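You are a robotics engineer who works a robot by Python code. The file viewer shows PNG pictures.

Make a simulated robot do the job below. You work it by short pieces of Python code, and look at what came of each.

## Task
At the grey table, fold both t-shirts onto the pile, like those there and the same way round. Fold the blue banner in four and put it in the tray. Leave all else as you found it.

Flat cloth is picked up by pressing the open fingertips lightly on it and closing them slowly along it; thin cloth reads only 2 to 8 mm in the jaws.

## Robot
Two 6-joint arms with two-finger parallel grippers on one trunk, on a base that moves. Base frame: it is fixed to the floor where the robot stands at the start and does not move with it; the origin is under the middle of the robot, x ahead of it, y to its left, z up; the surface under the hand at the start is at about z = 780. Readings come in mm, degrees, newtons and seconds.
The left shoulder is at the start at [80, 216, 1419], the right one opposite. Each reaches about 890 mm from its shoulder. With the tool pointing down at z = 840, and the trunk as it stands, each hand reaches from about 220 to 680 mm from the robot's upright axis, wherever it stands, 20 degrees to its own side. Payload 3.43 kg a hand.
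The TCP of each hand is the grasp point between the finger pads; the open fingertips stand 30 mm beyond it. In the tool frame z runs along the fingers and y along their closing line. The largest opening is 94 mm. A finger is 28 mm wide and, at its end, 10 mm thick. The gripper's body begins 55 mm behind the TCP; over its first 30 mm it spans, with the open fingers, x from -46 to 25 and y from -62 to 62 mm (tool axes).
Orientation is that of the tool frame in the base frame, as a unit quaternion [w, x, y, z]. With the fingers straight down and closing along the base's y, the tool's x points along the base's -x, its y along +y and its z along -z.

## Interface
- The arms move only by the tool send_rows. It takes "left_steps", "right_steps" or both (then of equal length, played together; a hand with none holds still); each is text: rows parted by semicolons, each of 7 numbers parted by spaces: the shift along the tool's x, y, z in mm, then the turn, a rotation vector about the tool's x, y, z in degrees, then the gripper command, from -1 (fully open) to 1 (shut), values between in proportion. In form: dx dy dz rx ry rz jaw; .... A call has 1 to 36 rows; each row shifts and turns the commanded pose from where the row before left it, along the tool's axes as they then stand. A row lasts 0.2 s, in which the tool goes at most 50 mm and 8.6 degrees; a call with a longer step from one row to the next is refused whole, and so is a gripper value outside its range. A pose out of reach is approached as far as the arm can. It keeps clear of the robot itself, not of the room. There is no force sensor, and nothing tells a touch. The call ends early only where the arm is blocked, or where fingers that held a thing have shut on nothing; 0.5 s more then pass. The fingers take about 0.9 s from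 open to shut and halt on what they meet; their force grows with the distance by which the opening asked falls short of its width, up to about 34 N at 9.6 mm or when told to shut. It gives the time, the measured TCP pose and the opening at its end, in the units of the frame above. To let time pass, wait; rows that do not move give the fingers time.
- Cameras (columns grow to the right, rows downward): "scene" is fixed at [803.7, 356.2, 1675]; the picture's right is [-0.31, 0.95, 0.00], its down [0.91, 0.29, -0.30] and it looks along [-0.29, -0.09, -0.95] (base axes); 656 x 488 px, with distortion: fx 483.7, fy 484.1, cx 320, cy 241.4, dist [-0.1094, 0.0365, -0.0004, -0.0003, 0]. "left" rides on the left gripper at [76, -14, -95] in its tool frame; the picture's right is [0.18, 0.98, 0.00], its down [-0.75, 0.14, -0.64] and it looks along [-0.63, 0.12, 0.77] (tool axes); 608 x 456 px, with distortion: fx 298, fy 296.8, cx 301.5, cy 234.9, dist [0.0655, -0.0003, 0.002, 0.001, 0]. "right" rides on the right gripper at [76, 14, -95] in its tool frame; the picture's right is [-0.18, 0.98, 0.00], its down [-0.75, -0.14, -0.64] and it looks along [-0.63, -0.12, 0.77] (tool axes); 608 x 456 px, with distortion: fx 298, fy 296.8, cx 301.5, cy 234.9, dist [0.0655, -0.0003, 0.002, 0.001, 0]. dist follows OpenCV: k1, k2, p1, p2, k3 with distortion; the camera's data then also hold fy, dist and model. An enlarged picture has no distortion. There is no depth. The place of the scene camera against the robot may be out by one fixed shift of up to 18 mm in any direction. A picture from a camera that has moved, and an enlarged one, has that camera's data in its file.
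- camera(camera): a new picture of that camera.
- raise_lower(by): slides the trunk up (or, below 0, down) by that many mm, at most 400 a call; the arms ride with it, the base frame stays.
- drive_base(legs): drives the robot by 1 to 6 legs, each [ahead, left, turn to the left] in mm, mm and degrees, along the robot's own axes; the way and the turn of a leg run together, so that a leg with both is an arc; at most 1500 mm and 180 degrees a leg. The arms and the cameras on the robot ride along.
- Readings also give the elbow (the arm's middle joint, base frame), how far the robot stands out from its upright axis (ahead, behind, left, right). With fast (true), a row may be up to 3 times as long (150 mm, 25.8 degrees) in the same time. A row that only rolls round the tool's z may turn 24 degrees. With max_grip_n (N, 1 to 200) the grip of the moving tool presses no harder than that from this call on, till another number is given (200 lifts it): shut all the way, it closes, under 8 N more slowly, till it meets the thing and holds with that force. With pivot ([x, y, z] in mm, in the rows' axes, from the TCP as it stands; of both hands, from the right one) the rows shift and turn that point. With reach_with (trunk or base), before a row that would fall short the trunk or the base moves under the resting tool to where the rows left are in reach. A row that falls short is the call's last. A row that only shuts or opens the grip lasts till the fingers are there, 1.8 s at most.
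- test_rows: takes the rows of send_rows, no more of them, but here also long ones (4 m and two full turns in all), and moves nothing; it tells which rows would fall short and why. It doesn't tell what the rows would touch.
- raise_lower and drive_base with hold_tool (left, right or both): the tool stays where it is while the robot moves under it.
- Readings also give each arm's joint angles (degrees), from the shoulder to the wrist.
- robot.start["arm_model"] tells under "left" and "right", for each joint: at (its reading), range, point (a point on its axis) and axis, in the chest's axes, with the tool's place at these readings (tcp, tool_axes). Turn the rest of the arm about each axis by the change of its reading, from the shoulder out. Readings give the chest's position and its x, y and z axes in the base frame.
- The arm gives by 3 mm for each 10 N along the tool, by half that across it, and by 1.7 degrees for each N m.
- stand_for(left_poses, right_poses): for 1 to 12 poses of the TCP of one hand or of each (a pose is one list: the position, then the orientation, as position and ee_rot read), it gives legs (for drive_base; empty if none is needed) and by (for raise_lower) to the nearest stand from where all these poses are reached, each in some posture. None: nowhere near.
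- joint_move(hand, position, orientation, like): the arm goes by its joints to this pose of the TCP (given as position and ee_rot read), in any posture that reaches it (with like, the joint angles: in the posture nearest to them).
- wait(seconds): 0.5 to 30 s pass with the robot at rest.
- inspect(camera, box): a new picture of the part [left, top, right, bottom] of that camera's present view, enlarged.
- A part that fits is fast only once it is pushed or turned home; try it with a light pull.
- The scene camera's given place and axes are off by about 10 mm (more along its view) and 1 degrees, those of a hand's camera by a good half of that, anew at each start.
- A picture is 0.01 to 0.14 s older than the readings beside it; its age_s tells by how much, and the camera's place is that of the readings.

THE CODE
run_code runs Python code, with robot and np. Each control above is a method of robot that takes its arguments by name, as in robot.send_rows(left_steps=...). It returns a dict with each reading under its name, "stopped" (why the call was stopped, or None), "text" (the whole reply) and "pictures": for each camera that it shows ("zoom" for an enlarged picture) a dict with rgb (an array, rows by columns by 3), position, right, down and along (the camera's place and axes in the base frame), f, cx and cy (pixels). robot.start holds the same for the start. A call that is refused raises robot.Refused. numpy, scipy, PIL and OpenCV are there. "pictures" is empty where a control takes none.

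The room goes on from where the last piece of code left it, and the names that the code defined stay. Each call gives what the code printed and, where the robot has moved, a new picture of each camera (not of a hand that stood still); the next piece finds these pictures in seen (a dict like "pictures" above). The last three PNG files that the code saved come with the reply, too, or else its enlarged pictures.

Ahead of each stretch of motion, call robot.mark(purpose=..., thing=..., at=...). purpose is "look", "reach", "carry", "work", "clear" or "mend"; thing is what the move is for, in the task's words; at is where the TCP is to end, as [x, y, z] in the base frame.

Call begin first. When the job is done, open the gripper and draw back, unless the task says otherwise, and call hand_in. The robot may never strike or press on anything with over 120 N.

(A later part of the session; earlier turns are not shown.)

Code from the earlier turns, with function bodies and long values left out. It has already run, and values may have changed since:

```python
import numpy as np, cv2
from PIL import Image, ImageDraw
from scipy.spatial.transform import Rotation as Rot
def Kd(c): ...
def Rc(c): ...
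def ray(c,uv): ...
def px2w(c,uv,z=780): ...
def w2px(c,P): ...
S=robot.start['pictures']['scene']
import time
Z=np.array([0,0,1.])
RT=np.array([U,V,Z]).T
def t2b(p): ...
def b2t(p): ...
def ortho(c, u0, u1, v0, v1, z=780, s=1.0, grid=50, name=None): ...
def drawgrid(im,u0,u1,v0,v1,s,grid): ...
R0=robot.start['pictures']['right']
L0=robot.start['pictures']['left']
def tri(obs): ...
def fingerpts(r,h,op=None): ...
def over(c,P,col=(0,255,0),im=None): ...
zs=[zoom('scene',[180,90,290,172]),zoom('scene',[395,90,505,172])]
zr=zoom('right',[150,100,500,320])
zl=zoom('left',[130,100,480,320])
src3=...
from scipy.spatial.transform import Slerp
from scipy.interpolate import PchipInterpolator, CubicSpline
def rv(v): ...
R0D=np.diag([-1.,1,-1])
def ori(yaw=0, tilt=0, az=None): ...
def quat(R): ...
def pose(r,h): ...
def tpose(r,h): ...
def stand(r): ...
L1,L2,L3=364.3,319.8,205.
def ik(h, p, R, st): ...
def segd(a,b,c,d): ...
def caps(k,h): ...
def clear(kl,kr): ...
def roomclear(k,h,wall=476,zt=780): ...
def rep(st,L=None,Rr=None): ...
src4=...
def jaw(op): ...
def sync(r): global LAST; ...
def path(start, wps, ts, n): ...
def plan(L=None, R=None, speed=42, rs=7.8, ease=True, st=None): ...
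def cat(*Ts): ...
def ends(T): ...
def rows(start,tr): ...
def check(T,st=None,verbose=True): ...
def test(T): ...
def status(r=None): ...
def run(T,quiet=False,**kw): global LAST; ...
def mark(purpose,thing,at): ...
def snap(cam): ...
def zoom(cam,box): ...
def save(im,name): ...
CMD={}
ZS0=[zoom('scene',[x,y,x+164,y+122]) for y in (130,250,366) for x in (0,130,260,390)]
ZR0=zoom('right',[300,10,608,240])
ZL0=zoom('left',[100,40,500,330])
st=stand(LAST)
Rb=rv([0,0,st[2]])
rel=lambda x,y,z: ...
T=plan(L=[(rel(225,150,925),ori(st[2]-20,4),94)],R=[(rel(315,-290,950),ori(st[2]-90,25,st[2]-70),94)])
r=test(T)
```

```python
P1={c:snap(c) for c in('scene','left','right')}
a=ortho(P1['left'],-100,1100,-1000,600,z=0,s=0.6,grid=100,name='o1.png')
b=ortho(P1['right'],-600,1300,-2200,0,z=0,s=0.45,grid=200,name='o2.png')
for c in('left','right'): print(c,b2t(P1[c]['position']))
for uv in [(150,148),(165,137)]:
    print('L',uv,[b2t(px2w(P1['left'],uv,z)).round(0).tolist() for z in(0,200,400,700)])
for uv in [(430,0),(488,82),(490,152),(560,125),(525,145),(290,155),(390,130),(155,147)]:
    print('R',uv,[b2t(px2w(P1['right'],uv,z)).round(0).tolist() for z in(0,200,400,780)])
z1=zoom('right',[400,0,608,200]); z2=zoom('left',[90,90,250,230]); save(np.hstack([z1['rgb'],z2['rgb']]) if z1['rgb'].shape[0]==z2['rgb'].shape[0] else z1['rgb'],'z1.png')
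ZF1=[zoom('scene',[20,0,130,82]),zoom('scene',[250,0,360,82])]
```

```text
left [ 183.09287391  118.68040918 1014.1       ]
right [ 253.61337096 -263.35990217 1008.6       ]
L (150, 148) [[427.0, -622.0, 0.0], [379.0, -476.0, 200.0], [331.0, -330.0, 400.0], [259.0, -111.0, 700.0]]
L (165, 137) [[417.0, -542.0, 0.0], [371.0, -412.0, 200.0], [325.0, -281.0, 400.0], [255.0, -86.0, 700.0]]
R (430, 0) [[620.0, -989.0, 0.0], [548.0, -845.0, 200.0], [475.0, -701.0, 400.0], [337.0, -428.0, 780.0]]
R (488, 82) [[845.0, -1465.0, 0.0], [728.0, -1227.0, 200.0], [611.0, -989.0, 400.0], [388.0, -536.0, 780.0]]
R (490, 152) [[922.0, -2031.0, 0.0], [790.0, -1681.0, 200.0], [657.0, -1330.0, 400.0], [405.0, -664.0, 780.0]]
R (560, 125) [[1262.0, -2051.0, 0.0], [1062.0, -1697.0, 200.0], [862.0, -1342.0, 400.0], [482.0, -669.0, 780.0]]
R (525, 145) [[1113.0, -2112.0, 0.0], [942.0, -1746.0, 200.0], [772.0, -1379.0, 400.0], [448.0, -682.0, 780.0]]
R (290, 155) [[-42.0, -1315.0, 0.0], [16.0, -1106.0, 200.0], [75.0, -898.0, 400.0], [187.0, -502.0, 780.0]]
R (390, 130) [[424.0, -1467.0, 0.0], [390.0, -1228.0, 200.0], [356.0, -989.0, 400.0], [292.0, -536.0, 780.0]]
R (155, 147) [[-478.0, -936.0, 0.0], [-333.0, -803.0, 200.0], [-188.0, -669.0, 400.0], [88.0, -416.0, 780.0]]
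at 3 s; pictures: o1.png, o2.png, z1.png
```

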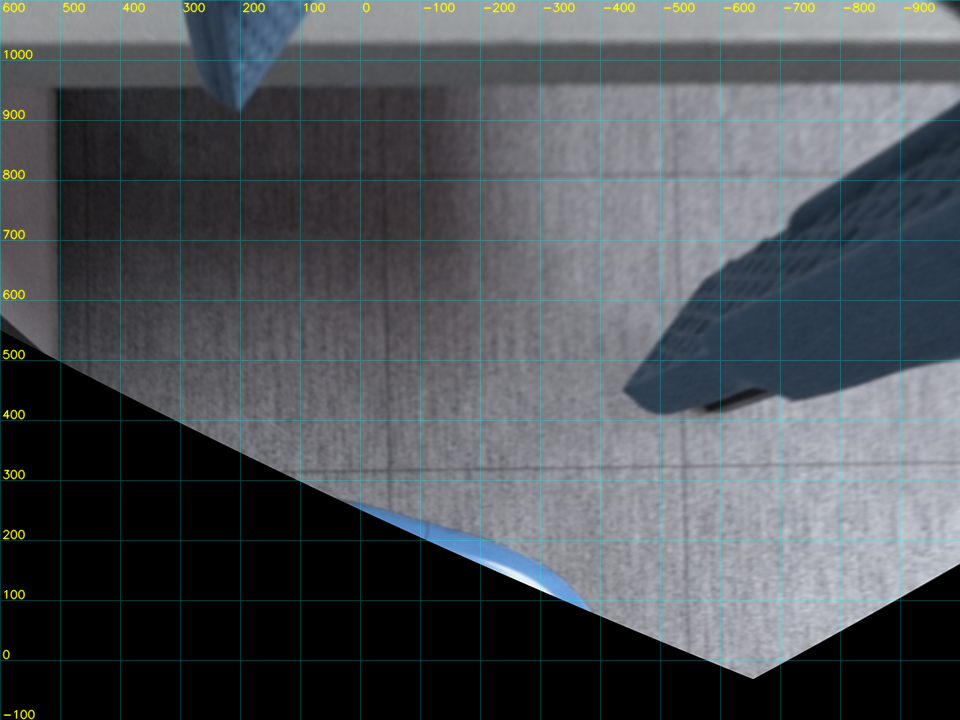

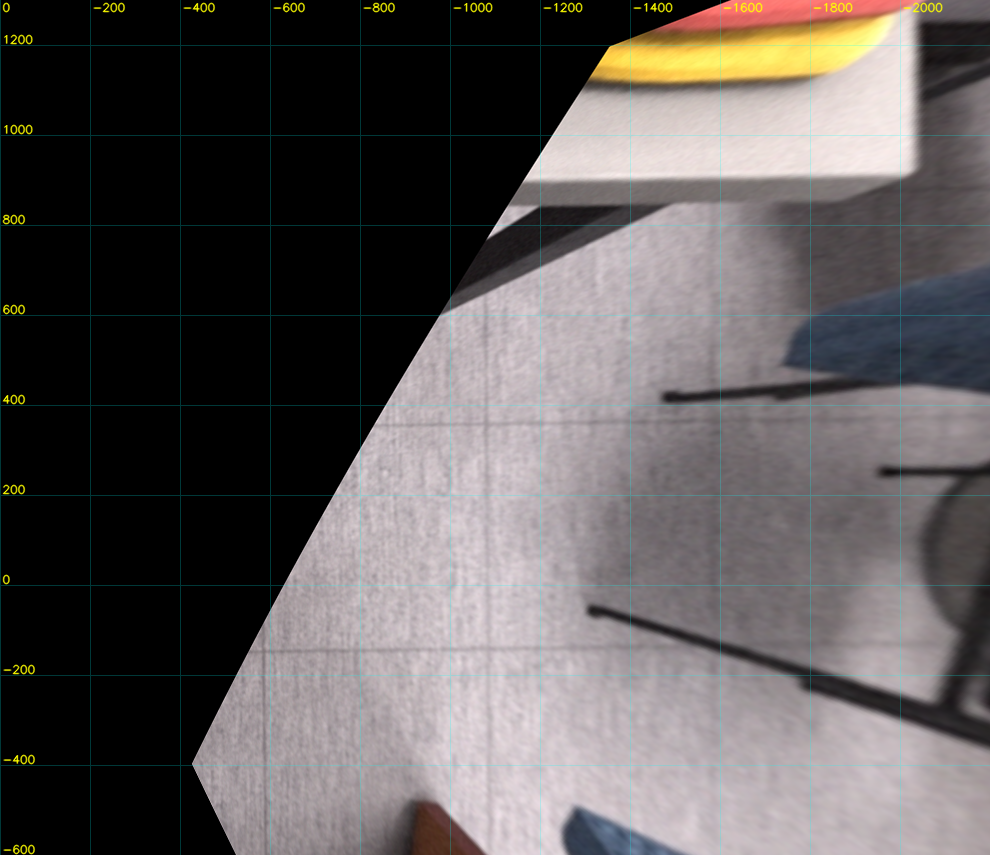

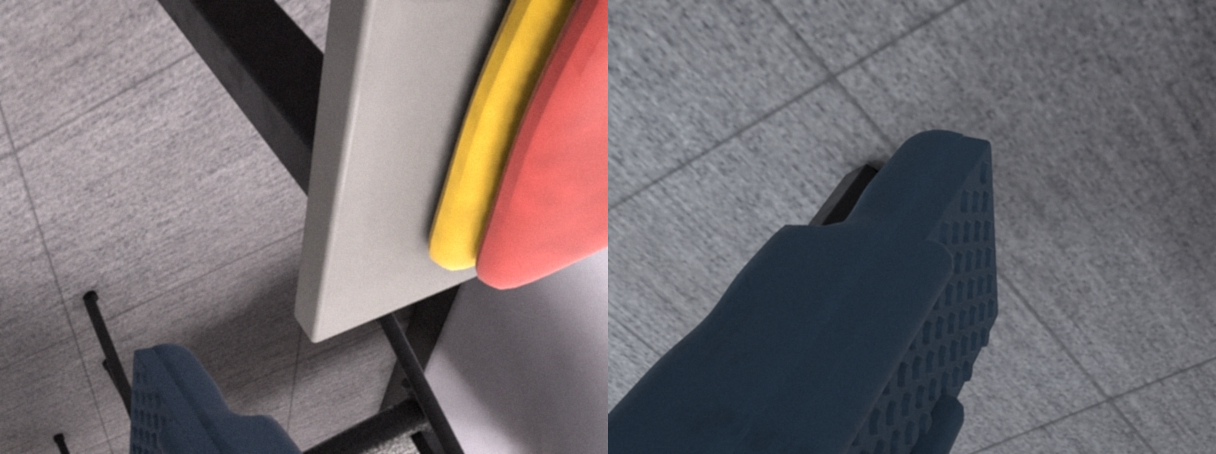

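```python
src5=r'''
def drive_to(u,v,hd,**kw):
    st=stand(LAST); th=np.radians(hd-st[2]); d=(rv([0,0,-st[2]])@np.array([u-st[0],v-st[1],0]))
    d=rv([0,0,-np.degrees(th)/2])@d/(np.sinc(th/2/np.pi))
    r=robot.drive_base(legs=[[float(d[0]),float(d[1]),float(np.degrees(th))]],**kw); sync(r); status(r); return r
def trunk(z,**kw):
    r=robot.raise_lower(by=float(z-stand(LAST)[3]),**kw); sync(r); status(r); return r
'''
open('u.py','a').write(src5); exec(src5)
mark('reach','red t-shirt',[565,-390,950])
r=drive_to(250,-100,0); print(r['text'])
```

```text
left [468.9  51.  925.7] err [0. 0. 0.] 0.0deg open 94.0
  right [ 560.2 -388.4  950.7] err [0. 0. 0.] 0.0deg open 94.0
  stand [ 2.4440e+02 -9.9500e+01  2.0000e-01  1.4189e+03] t 5.6 stopped None
clock: 5.6
left_position: [436.4, 179.0, 925.7]
left_ee_rot: [0.035, 0.031, 0.999, -0.002]
left_opening: 94.0
left_joint angles: [-24.8, -34.3, 0.0, 136.6, -0.2, -98.3, 4.9]
left_elbow: [109.0, 228.0, 1099.0]
right_position: [645.9, -217.8, 950.7]
right_ee_rot: [0.207, 0.586, 0.781, -0.063]
right_opening: 94.0
right_joint angles: [-2.1, -23.1, 0.0, 131.5, -24.0, -99.4, 86.2]
right_elbow: [299.0, -246.0, 1071.0]
trunk travel left (down, up): [-750.0, 90.0]
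robot x, y, heading: [263.5, -28.3, 16.5]
stands out: [380.0, 400.0, 360.0, 340.0]
chest position: [262.4, -27.8, 1418.9]
chest axes: [[0.96, 0.2799, 0.0014], [-0.2799, 0.96, -0.0003], [-0.0014, -0.0001, 1.0]]
at 6 s; pictures: scene, right, left
```

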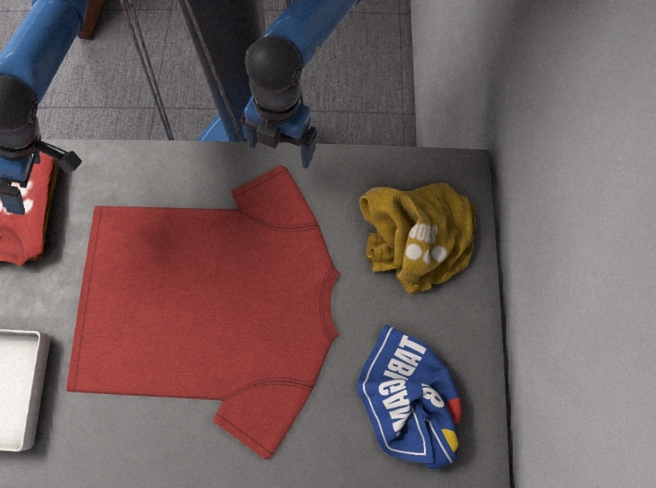

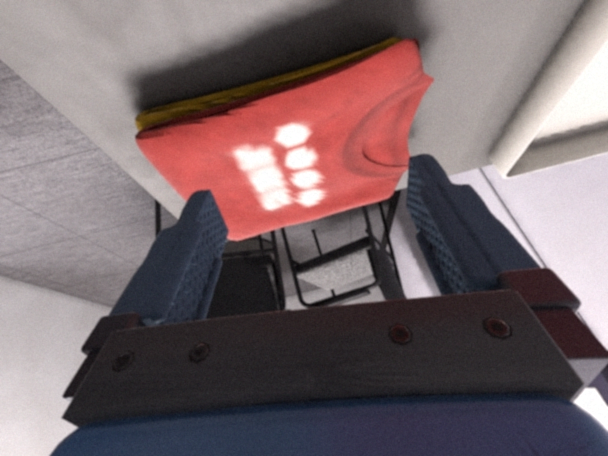

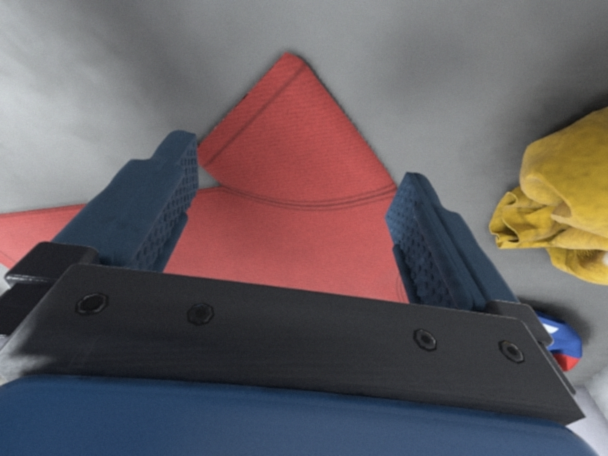

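```python
P2={c:snap(c) for c in('scene','left','right')}
ZP=zoom('right',[120,20,450,268]); save(cv2.resize(ZP['rgb'],None,fx=2,fy=2,interpolation=cv2.INTER_CUBIC),'z1.png')
ZL2=zoom('left',[170,30,430,225]); 
ZS2=[zoom('scene',[225,100,335,182]),zoom('scene',[0,145,110,227])]
save(np.hstack([ZS2[0]['rgb'],ZS2[1]['rgb']]),'z2.png')
save(np.hstack([cv2.resize(ZL2['rgb'],None,fx=489/ZL2['rgb'].shape[0],fy=489/ZL2['rgb'].shape[0]),ZS0[1]['rgb']]),'z3.png'); print(ZL2['rgb'].shape)
```

```text
(454, 608, 3)
at 6 s; pictures: z1.png, z2.png, z3.png
```

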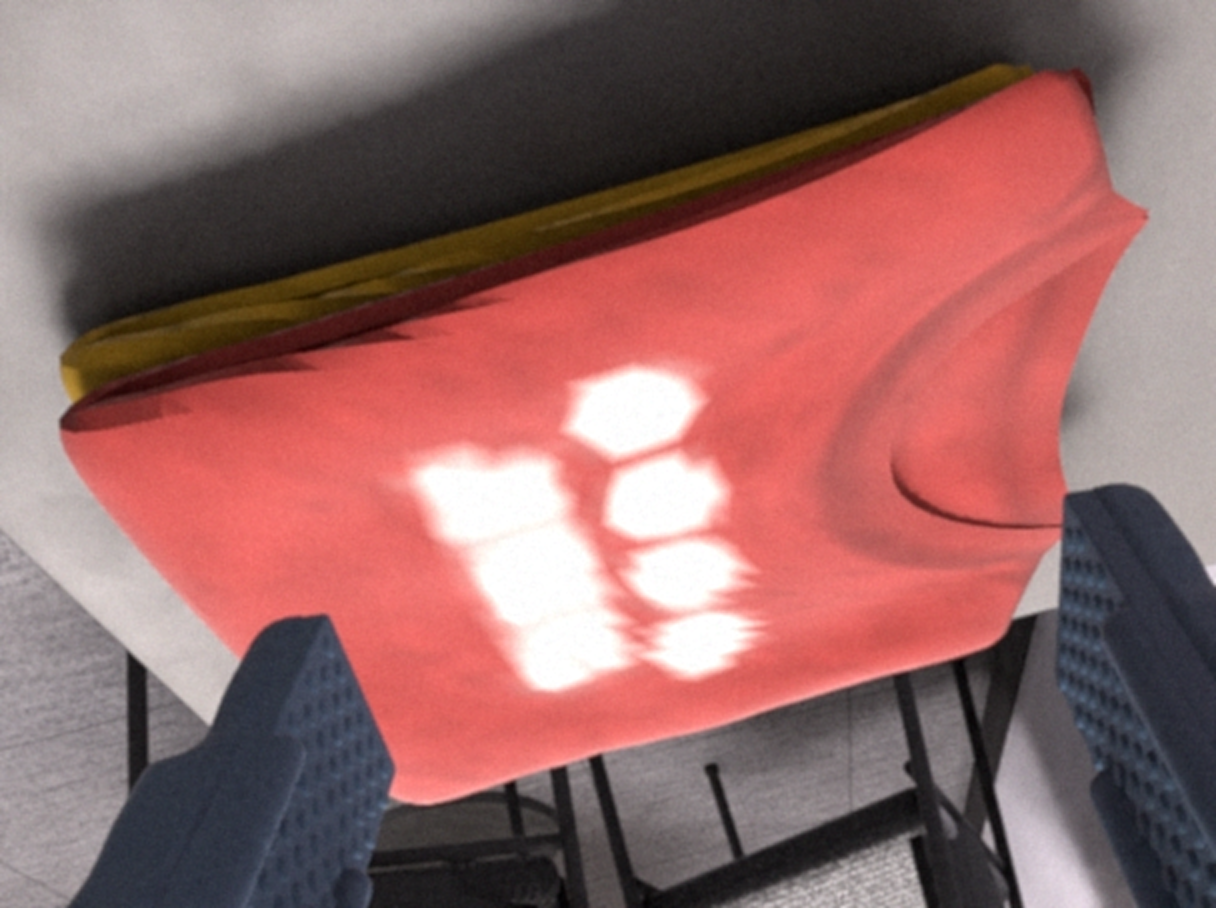

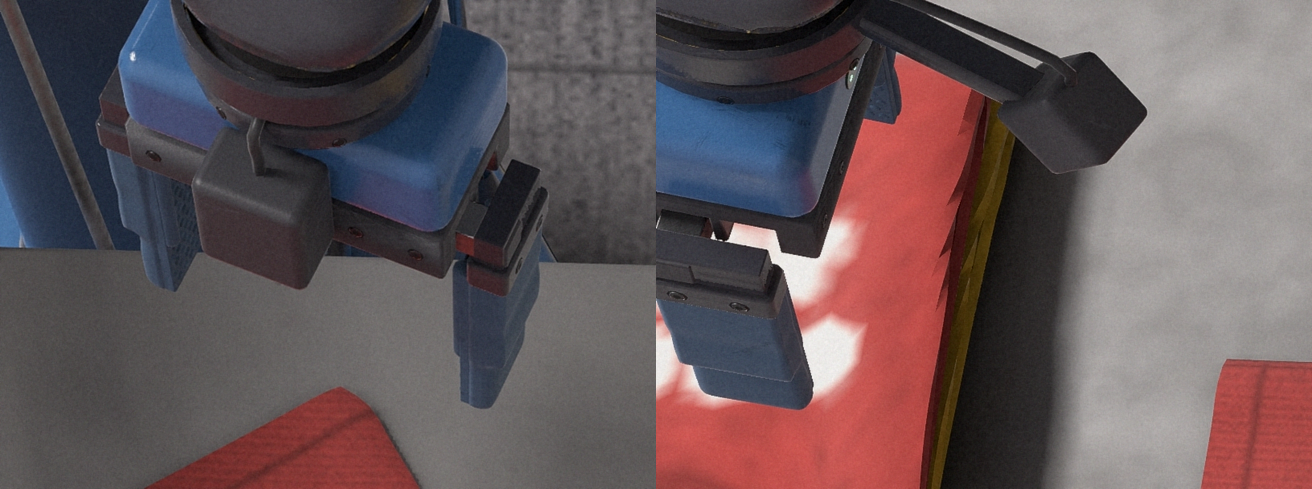

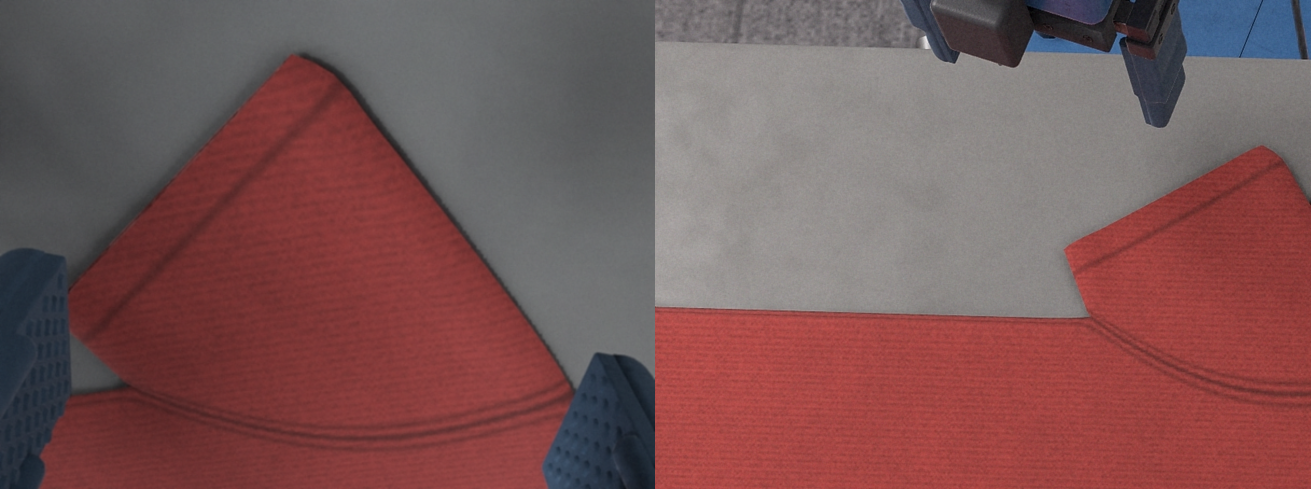

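```python
src6=r'''
from scipy.optimize import least_squares
CAL={c:np.zeros(6) for c in('scene','left','right')}
def cal(c,C=None):
    C=CAL if C is None else C; n=c['cam']; x=C[n]; d=dict(c)
    Rt=np.eye(3) if n=='scene' else pose(c['r'],n)[1]
    d['position']=np.array(c['position'])+Rt@x[:3]; Q=Rt@rv(x[3:])@Rt.T
    for k in('right','down','along'): d[k]=Q@np.array(c[k])
    return d
def tri(obs):
    A=np.zeros((3,3)); B=np.zeros(3); obs=[(cal(c),np.array(uv,float)) for c,uv in obs]
    for c,uv in obs:
        d=ray(c,uv)[0]; d/=np.linalg.norm(d); M=np.eye(3)-np.outer(d,d); A+=M; B+=M@np.array(c['position'])
    P=np.linalg.solve(A,B)
    return b2t(P).round(1),[np.round(w2px(c,P)-uv,1).tolist() for c,uv in obs]
def at(c,uv,z=783): return b2t(px2w(cal(c),uv,z)).round(1)
def topix(c,P): return w2px(cal(c),t2b(P))
def top(c,*a,**k): return ortho(cal(c),*a,**k)
def BA(feat,tips,zprior=(783,5)):
    names=list(feat)
    x0=np.r_[np.zeros(18),12.5,zprior[0],np.concatenate([t2b(tri(feat[n][1])[0]) for n in names])]
    def res(x):
        C=dict(scene=x[:6],left=x[6:12],right=x[12:18]); w=x[18]; zt=x[19]
        r=[x[:3]/12,x[3:6]/0.8,x[6:9]/4,x[9:12]/.5,x[12:15]/4,x[15:18]/.5,[(w-12.5)/2,(zt-zprior[0])/zprior[1]]]
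        def e(c,P,uv,s):
            cc=cal(c,C); dist=(P-cc['position'])@cc['along']; return (w2px(cc,P)-uv)*dist/cc['f']/s
        for i,n in enumerate(names):
            P=x[20+3*i:23+3*i]; flat,obs=feat[n]
            if flat: r.append([(P[2]-zt)/1.0])
            for c,uv in obs: r.append(e(c,P,np.array(uv),1.2 if flat else 2))
        for c,h,sx,sy,uv in tips:
            p,R=pose(c['r'],h); P=p+R@np.array([sx*w,sy*c['r'][h+'_opening']/2,30]); r.append(e(c,P,np.array(uv),1.2 if c['cam']=='scene' else .6))
        return np.concatenate(r)
    s=least_squares(res,x0,loss='soft_l1'); x=s.x
    CAL.update(scene=x[:6],left=x[6:12],right=x[12:18])
    print({k:v.round(2) for k,v in CAL.items()},'w',x[18].round(1),'zt',x[19].round(1),'cost',round(s.cost,1),len(s.fun))
    for i,n in enumerate(names): print(n,b2t(x[20+3*i:23+3*i]).round(1))
    print(np.round(s.fun[20:],1))
'''
open('u.py','a').write(src6); exec(src6)
np.set_printoptions(suppress=True,linewidth=160)
ZPS=dict(S); ZPS.update(f=1326.2,fy=1326.2,cx=954.7,cy=349.2,dist=None)
k=1/1.077; A=np.array
feat=dict(A=(1,[(ZS0[1],(607,146)),(ZS2[0],(341,387)),(ZL2,A((298,54))*k),(ZR0,(247,61))]),
 B=(1,[(ZS0[1],(626,159)),(ZL2,A((338,76))*k),(ZR0,(286,70))]),
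 C=(1,[(ZS0[1],(434,316)),(ZL2,A((130,386))*k),(ZR0,(113,377))]),
 D=(1,[(ZS0[1],(409,249)),(ZR0,(54,331))]),
 E=(1,[(S,(317,227)),(ZL2,A((570,385))*k),(ZR0,(511,275))]),
 F=(1,[(S,(340.5,274)),(ZL0,(139,350))]),
 neck=(0,[(ZP,(573,107)),(ZPS,(101,421))]),dot1=(0,[(ZP,(318,206)),(ZPS,(119,247))]),dot2=(0,[(ZP,(332,247)),(ZPS,(70,251))]))
tips=[(zs[0],'right',-1,1,(432,414)),(zs[0],'right',-1,-1,(152,324)),(zs[1],'left',-1,-1,(96,340)),(zs[1],'left',-1,1,(405,431)),
 (ZS2[0],'left',-1,-1,(177,291)),(ZS2[0],'left',-1,1,(462,404)),(ZS2[1],'right',1,-1,(239,124)),
 (zr,'right',1,-1,(104,190)),(zr,'right',-1,-1,(136,264)),(zr,'right',1,1,(455,132)),(zr,'right',-1,1,(450,218)),
 (z2,'left',1,-1,(382,140)),(z2,'left',-1,-1,(390,315)),(zl,'left',1,1,(482,160)),(zl,'left',-1,1,(447,240))]
BA(feat,tips)
top(S,380,1060,-640,500,z=783,name='o1.png')
top(ZP,380,720,-700,-380,z=815,s=2,name='o2.png')
```

```text
Traceback (most recent call last):
  File "code12", line 56, in <module>
    BA(feat,tips)
    ~~^^^^^^^^^^^
KeyError: 'left_ee_rot'
at 6 s; pictures: none, as the robot has not moved
```

```python
src7=r'''
def snap(cam):
    r=robot.camera(camera=cam); c=dict(r['pictures'][cam]); c['cam']=cam; c['r']={k:v for k,v in LAST.items() if k!='pictures'}; return c
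def zoom(cam,box):
    r=robot.inspect(camera=cam,box=[int(b) for b in box]); c=dict(r['pictures']['zoom']); c['cam']=cam; c['r']={k:v for k,v in LAST.items() if k!='pictures'}; return c
'''
open('u.py','a').write(src7); exec(src7)
for c in ZS0+[ZR0,ZL0]: c['r']=robot.start
for c in ZS2+[ZL2,ZP]+list(P2.values()): c['r']=LAST
tips=[t for t in tips if t[0] is not z2]+[(ZL2,'left',1,-1,A((66,258))*k),(P2['left'],'left',-1,-1,(198.5,186))]
BA(feat,tips)
top(S,380,1060,-640,500,z=783,name='o1.png')
top(ZP,380,720,-700,-380,z=815,s=2,name='o2.png')
```

```text
{'scene': array([-9.34, 14.1 , 15.86,  0.68, -1.28,  0.7 ]), 'left': array([-2.45,  3.05,  0.72,  0.66, -1.35,  0.05]), 'right': array([ 3.86, -3.17, -1.11,  0.25,  0.18, -0.05])} w 13.2 zt 781.7 cost 19.0 102
A [444.8  41.9 782.2]
B [452.3  52.3 782.2]
C [542.7 -40.7 781.6]
D [507.4 -56.1 782. ]
E [568.1 120.9 780.8]
F [666.8 169.9 781.5]
neck [ 687.9 -453.   805.4]
dot1 [ 567.5 -457.1  820.6]
dot2 [ 569.9 -495.9  811.9]
[ 0.4  0.3  0.3 -0.1  0.6 -0.6 -0.4  0.  -0.3  0.4  0.2  0.8 -0.1  0.1 -0.5 -0.7 -0.1 -0.1 -0.1 -0.3 -0.6  0.5  0.6  0.2  0.6  0.4 -0.7 -0.  -1.   0.7 -4.9
 -0.2  1.3 -0.1  0.4 -0.2  0.1 -0.2 -0.   0.3 -0.  -0.6 -0.5 -0.2  0.  -0.2 -0.1 -0.1 -0.1  0.3  0.2  0.3 -0.7 -0.5  0.   0.3  1.2  0.4 -1.2 -0.2  0.5  0.3
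 -0.8 -1.5 -0.5 -0.1  0.   0.   0.1 -0.2 -0.2  0.3  0.3  0.   0.5 -0.1 -0.4 -0.6  0.1 -0.1  0.5  0.7]
at 6 s; pictures: o1.png, o2.png
```

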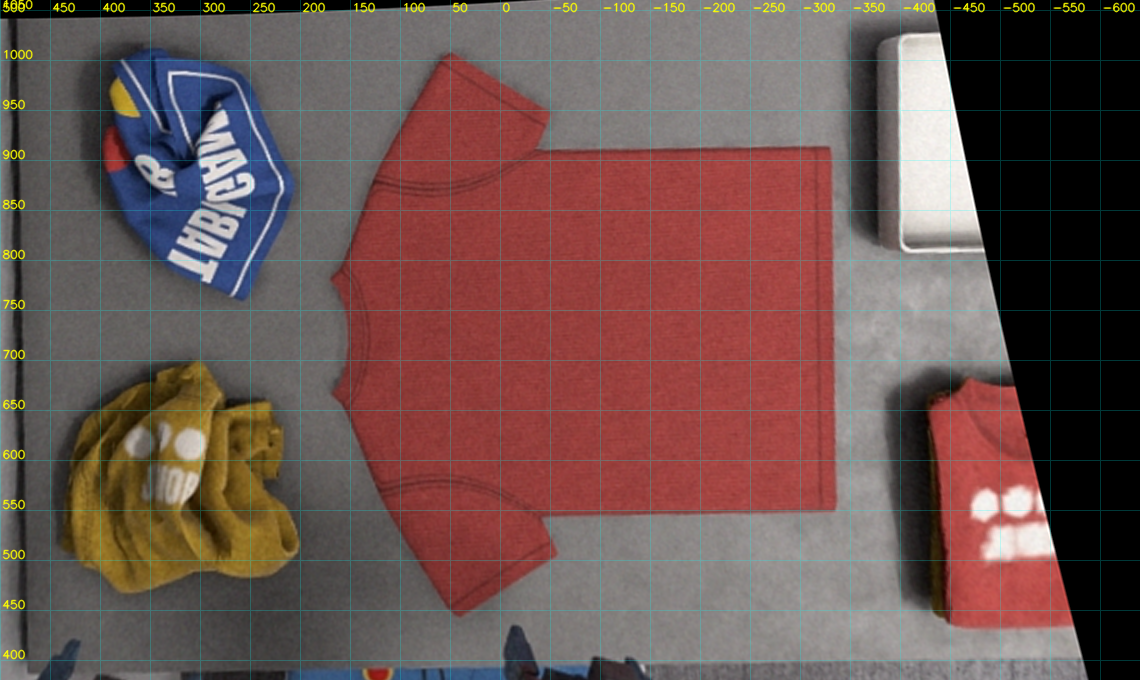

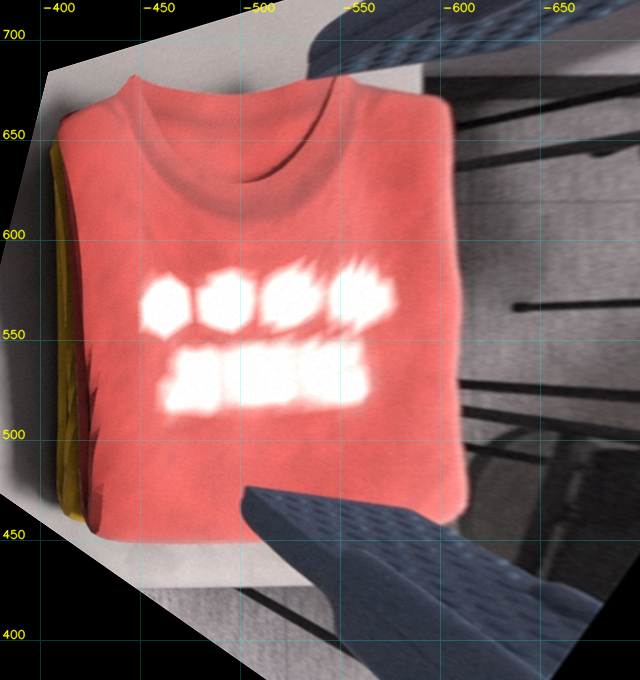

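```python
O90=ori(-90)
gL=A([466,43,0.]); gR=A([569,-319,0.])
T=plan(L=[(gL+[0,0,860],ori(-75),60),(gL+[0,0,822],O90,52)],R=[(gR+[0,0,860],O90,60),(gR+[0,0,822],O90,48)],speed=[40,25])
check(T); r=test(T)
if 'every row' in r['text']:
    mark('reach','red t-shirt',gL+[0,0,810]); run(T)
    P3={c:snap(c) for c in('scene','left','right')}
    a=top(P3['left'],400,560,-60,100,z=782,s=3,grid=20); b=top(P3['right'],490,650,-400,-240,z=782,s=3,grid=20); save(np.hstack([a,b]),'o1.png')
```

```text
rows 10 {'gap': 231, 'wall': 231, 'table': 95, 'marg': 11, 'D': 462} [] 
every row is in reach
  left [466.9  42.3 821.8] err [ 0.9 -0.7 -0.2] 0.2deg open 52.0
  right [ 570.2 -319.7  821.2] err [ 1.2 -0.7 -0.8] 0.1deg open 48.0
  stand [ 246.7  -99.9    0.2 1418.9] t 8.1 stopped None
at 8 s; pictures: scene, right, left, o1.png
```

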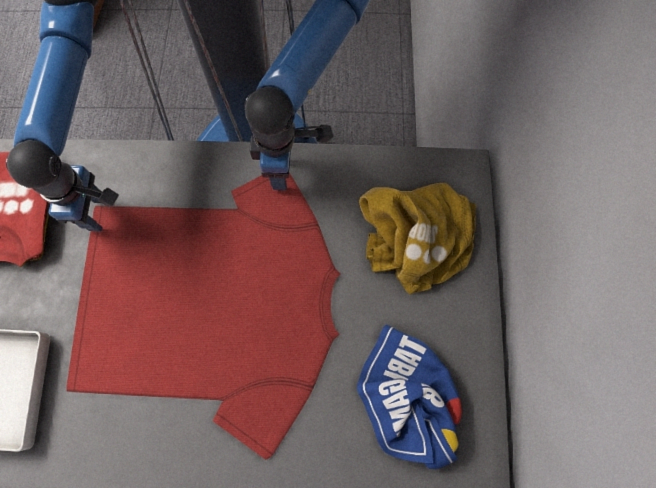

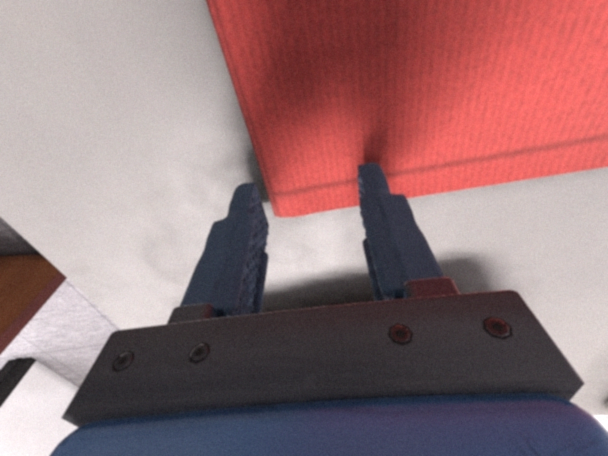

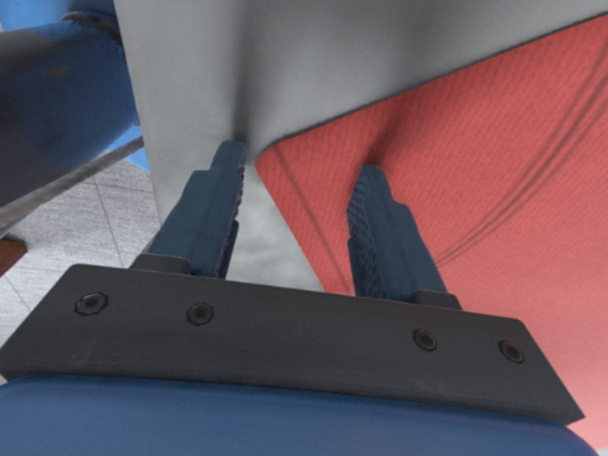

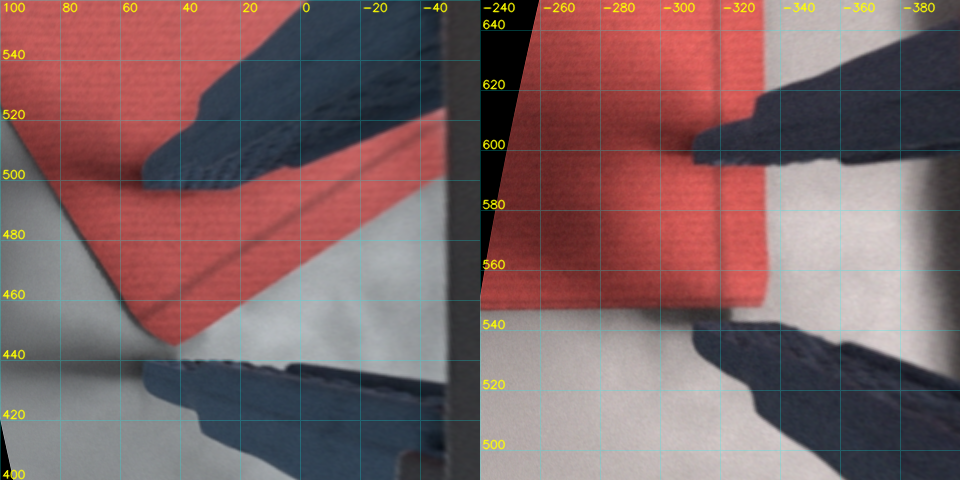

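```python
T=plan(L=[([465,43,809],None,None)],R=[([566.5,-317,809],None,None)],speed=5)
r=run(T); print(r['left_joint angles'],r['right_joint angles'])
zl_=zoom('left',[190,90,430,270]); zr_=zoom('right',[190,110,430,290]); save(np.hstack([zl_['rgb'],zr_['rgb']]),'z1.png')
```

```text
left [466.9  42.3 812.6] err [ 1.9 -0.7  3.6] 0.7deg open 52.0
  right [ 568.9 -317.8  812. ] err [ 2.4 -0.8  3. ] 0.7deg open 48.0
  stand [ 245.2  -99.8    0.2 1419.2] t 9.2 stopped None
[-28.2, -30.8, 0.0, 114.5, -0.4, -83.2, -61.9] [0.8, -17.9, 0.0, 106.2, 0.0, -87.7, 89.4]
at 9 s; pictures: scene, right, left, z1.png
```

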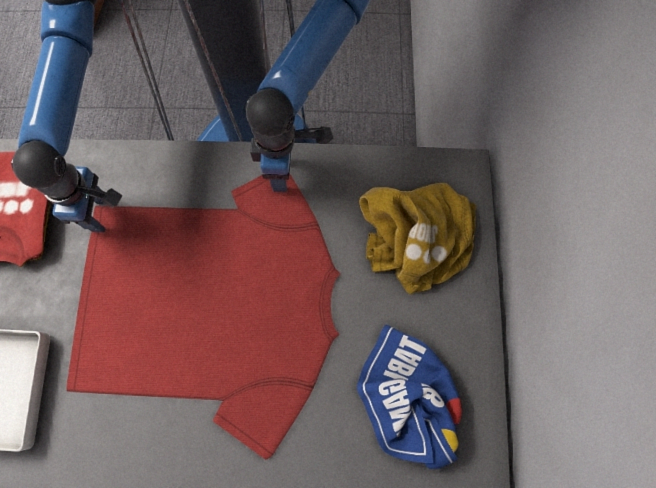

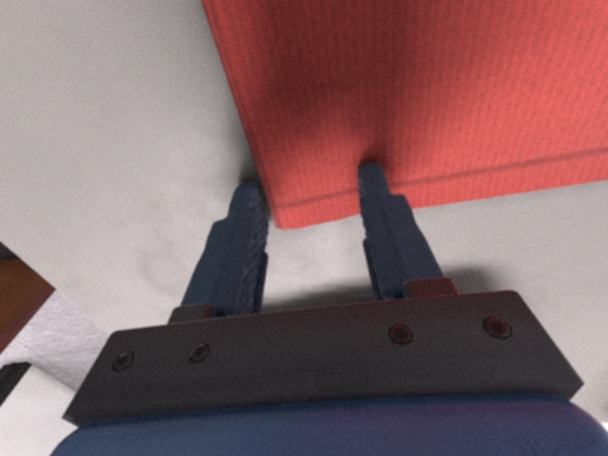

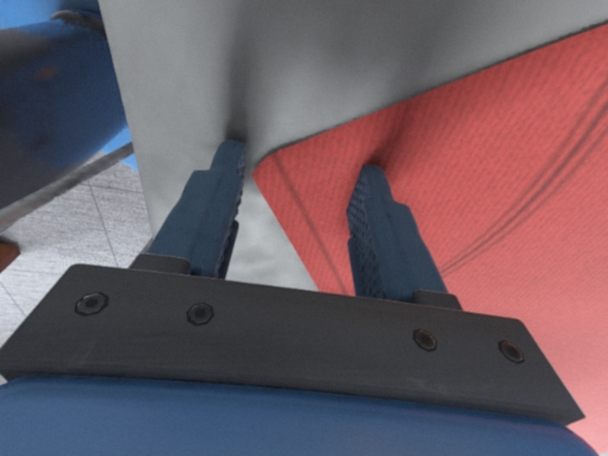

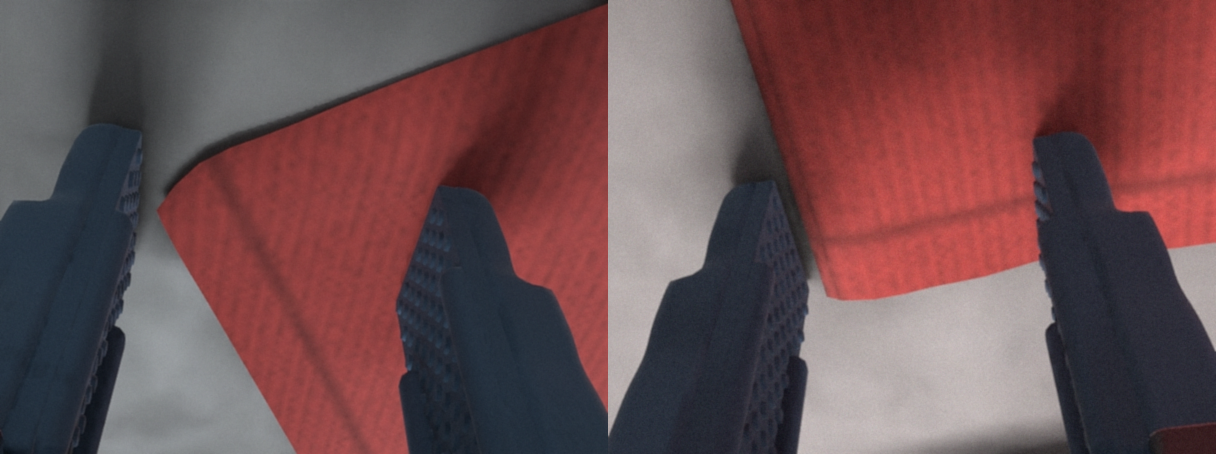

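```python
src8=r'''
def pinch(shift,dz=0,step=7.,lag=1,tail=3):
    # shift: {hand: vector of TCP travel while closing}
    n=int(np.ceil(max(CMD[h][2] for h in shift)/step)); T={}
    for h,s in shift.items():
        p,R,op=CMD[h]; tr=[]
        for i in range(1,n+tail+1):
            o=op*max(0,1-i/n); o=0 if o<10 else o
            f=np.clip((i-lag)/n,0,1); tr.append((p+np.array(s,float)*f+Z*dz*min(1,i/2),R,o))
        T[h]=tr
    return T
def hands(name='z1.png',box=None):
    zl_=zoom('left',box or [190,90,430,270]); zr_=zoom('right',box or [190,110,430,290]); save(np.hstack([zl_['rgb'],zr_['rgb']]),name); return zl_,zr_
'''
open('u.py','a').write(src8); exec(src8)
mark('work','red t-shirt',[489,43,810])
r=run(pinch(dict(left=[24,0,0],right=[22,0,0]),dz=1)); hands();
```

```text
left [489.5  42.3 812.9] err [ 0.5 -0.7  2.9] 0.2deg open 4.7
  right [ 589.8 -317.4  812.3] err [ 1.3 -0.4  2.3] 0.4deg open 4.3
  stand [ 245.   -99.9    0.2 1418.9] t 11.9 stopped None
at 12 s; pictures: scene, right, left, z1.png
```

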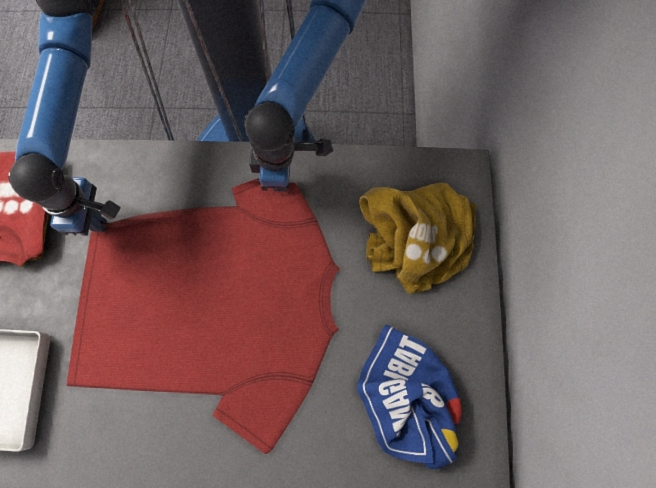

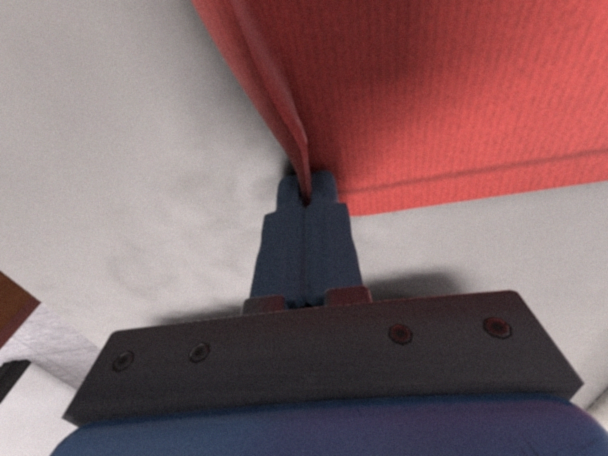

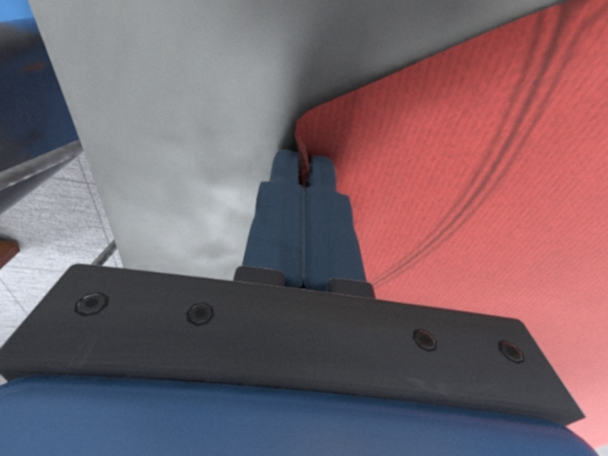

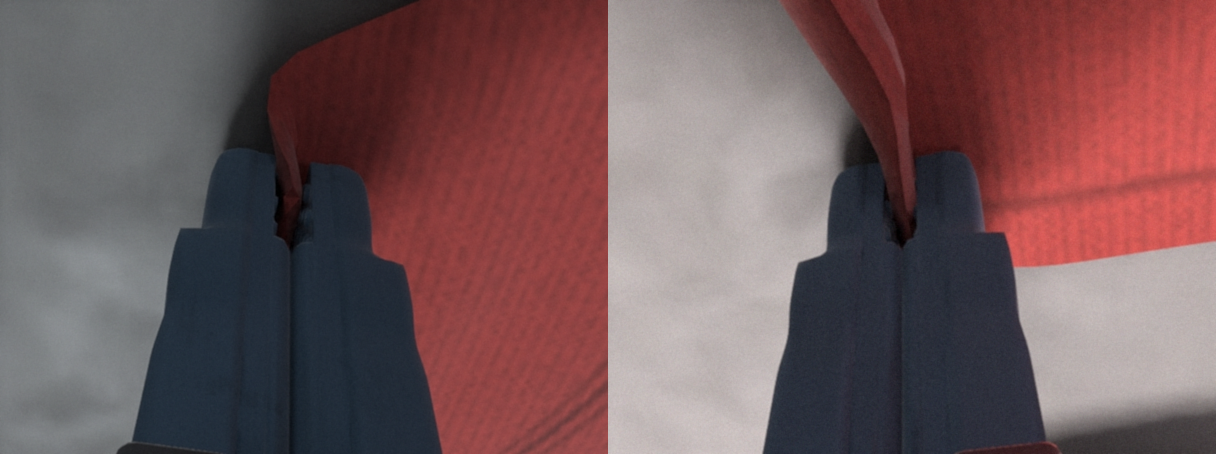

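```python
src9=r'''
def mosaic(u0,u1,v0,v1,z=783,s=1.5,grid=50,name='o1.png',tile=200):
    # sharp top view from enlarged scene pictures
    S_=snap('scene'); base=top(S_,u0,u1,v0,v1,z=z,s=s,grid=0).astype(np.float32)
    q=topix(S_,[[u,v,z] for u in(u0,u1) for v in(v0,v1)]); x0,y0=np.maximum(q.min(0)-5,0); x1,y1=np.minimum(q.max(0)+5,[656,488])
    th=tile*0.744; nx=max(1,int(np.ceil((x1-x0-20)/(tile-20)))); ny=max(1,int(np.ceil((y1-y0-20)/(th-20))))
    acc=base*1e-3; wt=np.full(base.shape[:2],1e-3,np.float32)
    for y in np.linspace(y0,max(y0,y1-th),ny):
        for x in np.linspace(x0,max(x0,x1-tile),nx):
            x=min(x,656-tile); y=min(y,488-th); c=zoom('scene',[x,y,x+tile,y+th]); im=top(c,u0,u1,v0,v1,z=z,s=s,grid=0).astype(np.float32)
            m=dict(c); H,W=c['rgb'].shape[:2]; w=np.zeros((H,W),np.uint8); w[4:-4,4:-4]=1; w=np.clip(cv2.distanceTransform(w,cv2.DIST_L2,3)*5,0,255).astype(np.uint8); m['rgb']=np.dstack([w]*3)
            w=top(m,u0,u1,v0,v1,z=z,s=s,grid=0)[...,0].astype(np.float32)/255; w[w<0.05]=0
            acc+=im*w[...,None]; wt+=w
    im=np.clip(acc/wt[...,None],0,255); im=(255*(im/255)**0.8).astype(np.uint8)
    if grid: im=drawgrid(im,u0,u1,v0,v1,s,grid)
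    if name: save(im,name)
    return im
'''
open('u.py','a').write(src9); exec(src9)
t0=time.time(); mosaic(420,1030,-400,220,s=1.5); print(time.time()-t0, robot.camera(camera='scene').get('clock'))
```

```text
8.48880672454834 None
at 12 s; pictures: o1.png
```

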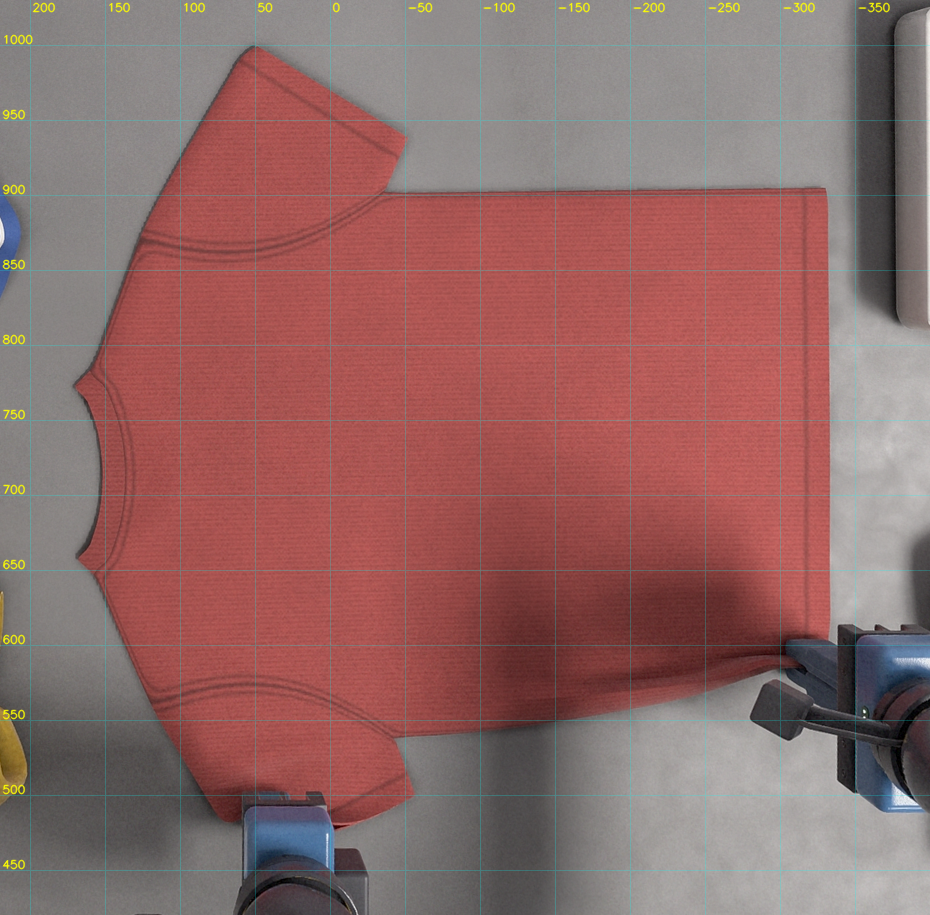

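```python
src10=r'''
def tcp_for(tip,R): return np.array(tip,float)-30*R[:,2]
def arc(h,tip1,H,R1,n,R0=None):
    # fingertip goes from where it is to tip1 over an arc of height H
    p,Ra,op=CMD[h]; t0=p+30*Ra[:,2]; tip1=np.array(tip1,float); sl=Slerp([0,1],Rot.from_matrix(np.array([Ra,R1]))); tr=[]
    for i in range(1,n+1):
        s=i/n; a=np.pi*s; f=0.75*(1-np.cos(a))/2+0.25*s
        t=t0+(tip1-t0)*f+Z*H*np.sin(a); R=sl(f).as_matrix(); tr.append((tcp_for(t,R),R,op))
    return tr
'''
open('u.py','a').write(src10); exec(src10)
Rn=ori(-90,18,180)
T=dict(left=arc('left',[746,46,797],100,Rn,16),right=arc('right',[657,-317,797],38,Rn,16))
check(T); r=test(T)
if 'every row' in r['text']:
    mark('work','red t-shirt',T['left'][-1][0]); run(T); mosaic(480,1030,-400,220,s=1.5)
```

```text
rows 16 {'gap': 215, 'wall': 255, 'table': 80, 'marg': -3, 'D': 639} [(6, 'left', [-14, -7, 115, 2, -115, -76], 431), (7, 'left', [-12, -2, 110, 2, -117, -77], 451), (8, 'left', [-11, 2, 105, 2, -118, -78], 473)] [(10, 'left', [-10, 10, 92, 3, -116, -79], 525)]
left hand would fall short: row 8, 9 (row 8: joint 5 at its end (1 is at the shoulder); short by 21.0 mm and 2.0 degrees; another posture of the arm reaches the last pose; with reach_with the robot looks for a place from which the rows are in reach)
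at 12 s; pictures: scene
```

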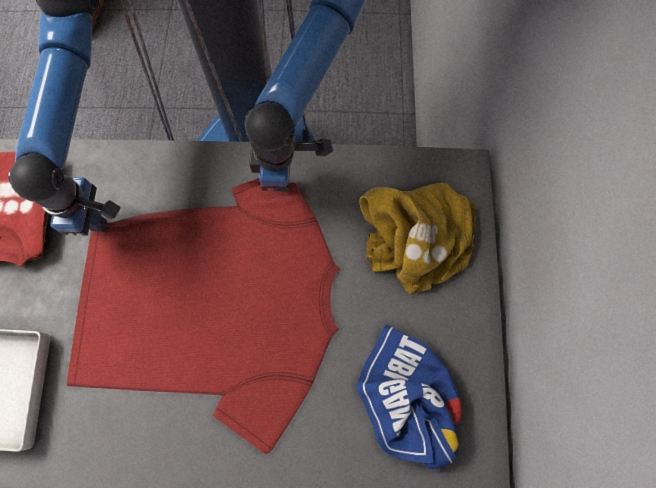

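```python
src10=r'''
def arc(h,tip1,H,R1,n,pw=1,st=None):
    p,Ra,op=CMD[h] if st is None else st; t0=p+30*Ra[:,2]; tip1=np.array(tip1,float); sl=Slerp([0,1],Rot.from_matrix(np.array([Ra,R1]))); tr=[]
    for i in range(1,n+1):
        s=i/n; a=np.pi*s; f=0.75*(1-np.cos(a))/2+0.25*s
        t=t0+(tip1-t0)*f+Z*H*np.sin(a); R=sl(min(1,f**pw)).as_matrix(); tr.append((tcp_for(t,R),R,op))
    return tr
def go(T,purpose,thing,force=False,**kw):
    w,bad=check(T); r=robot.test_rows(**{h+'_steps':rows(CMD[h],T[h][:36]) for h in T})
    if ('every row' not in r['text'] or w['wall']<15) and not force:
        print(r['text'][:600]); raise RuntimeError('not run')
    h=next(iter(T)); mark(purpose,thing,T[h][-1][0]); return run(T,**kw)
'''
open('u.py','a').write(src10); exec(src10)
T=dict(left=arc('left',[746,46,797],92,Rn,16,pw=3),right=arc('right',[657,-317,797],38,Rn,16,pw=2))
go(T,'work','red t-shirt'); mosaic(480,1030,-400,220,s=1.5);
```

```text
rows 16 {'gap': 214, 'wall': 254, 'table': 80, 'marg': 4, 'D': 639} [] 
  left [756.3  46.  825.4] err [ 1.  -0.  -0.1] 0.2deg open 4.5
  right [ 668.2 -317.1  824.5] err [ 1.9 -0.1 -1. ] 0.3deg open 4.3
  stand [ 246.4 -100.     0.2 1418.9] t 15.9 stopped None
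at 16 s; pictures: scene, right, left, o1.png
```

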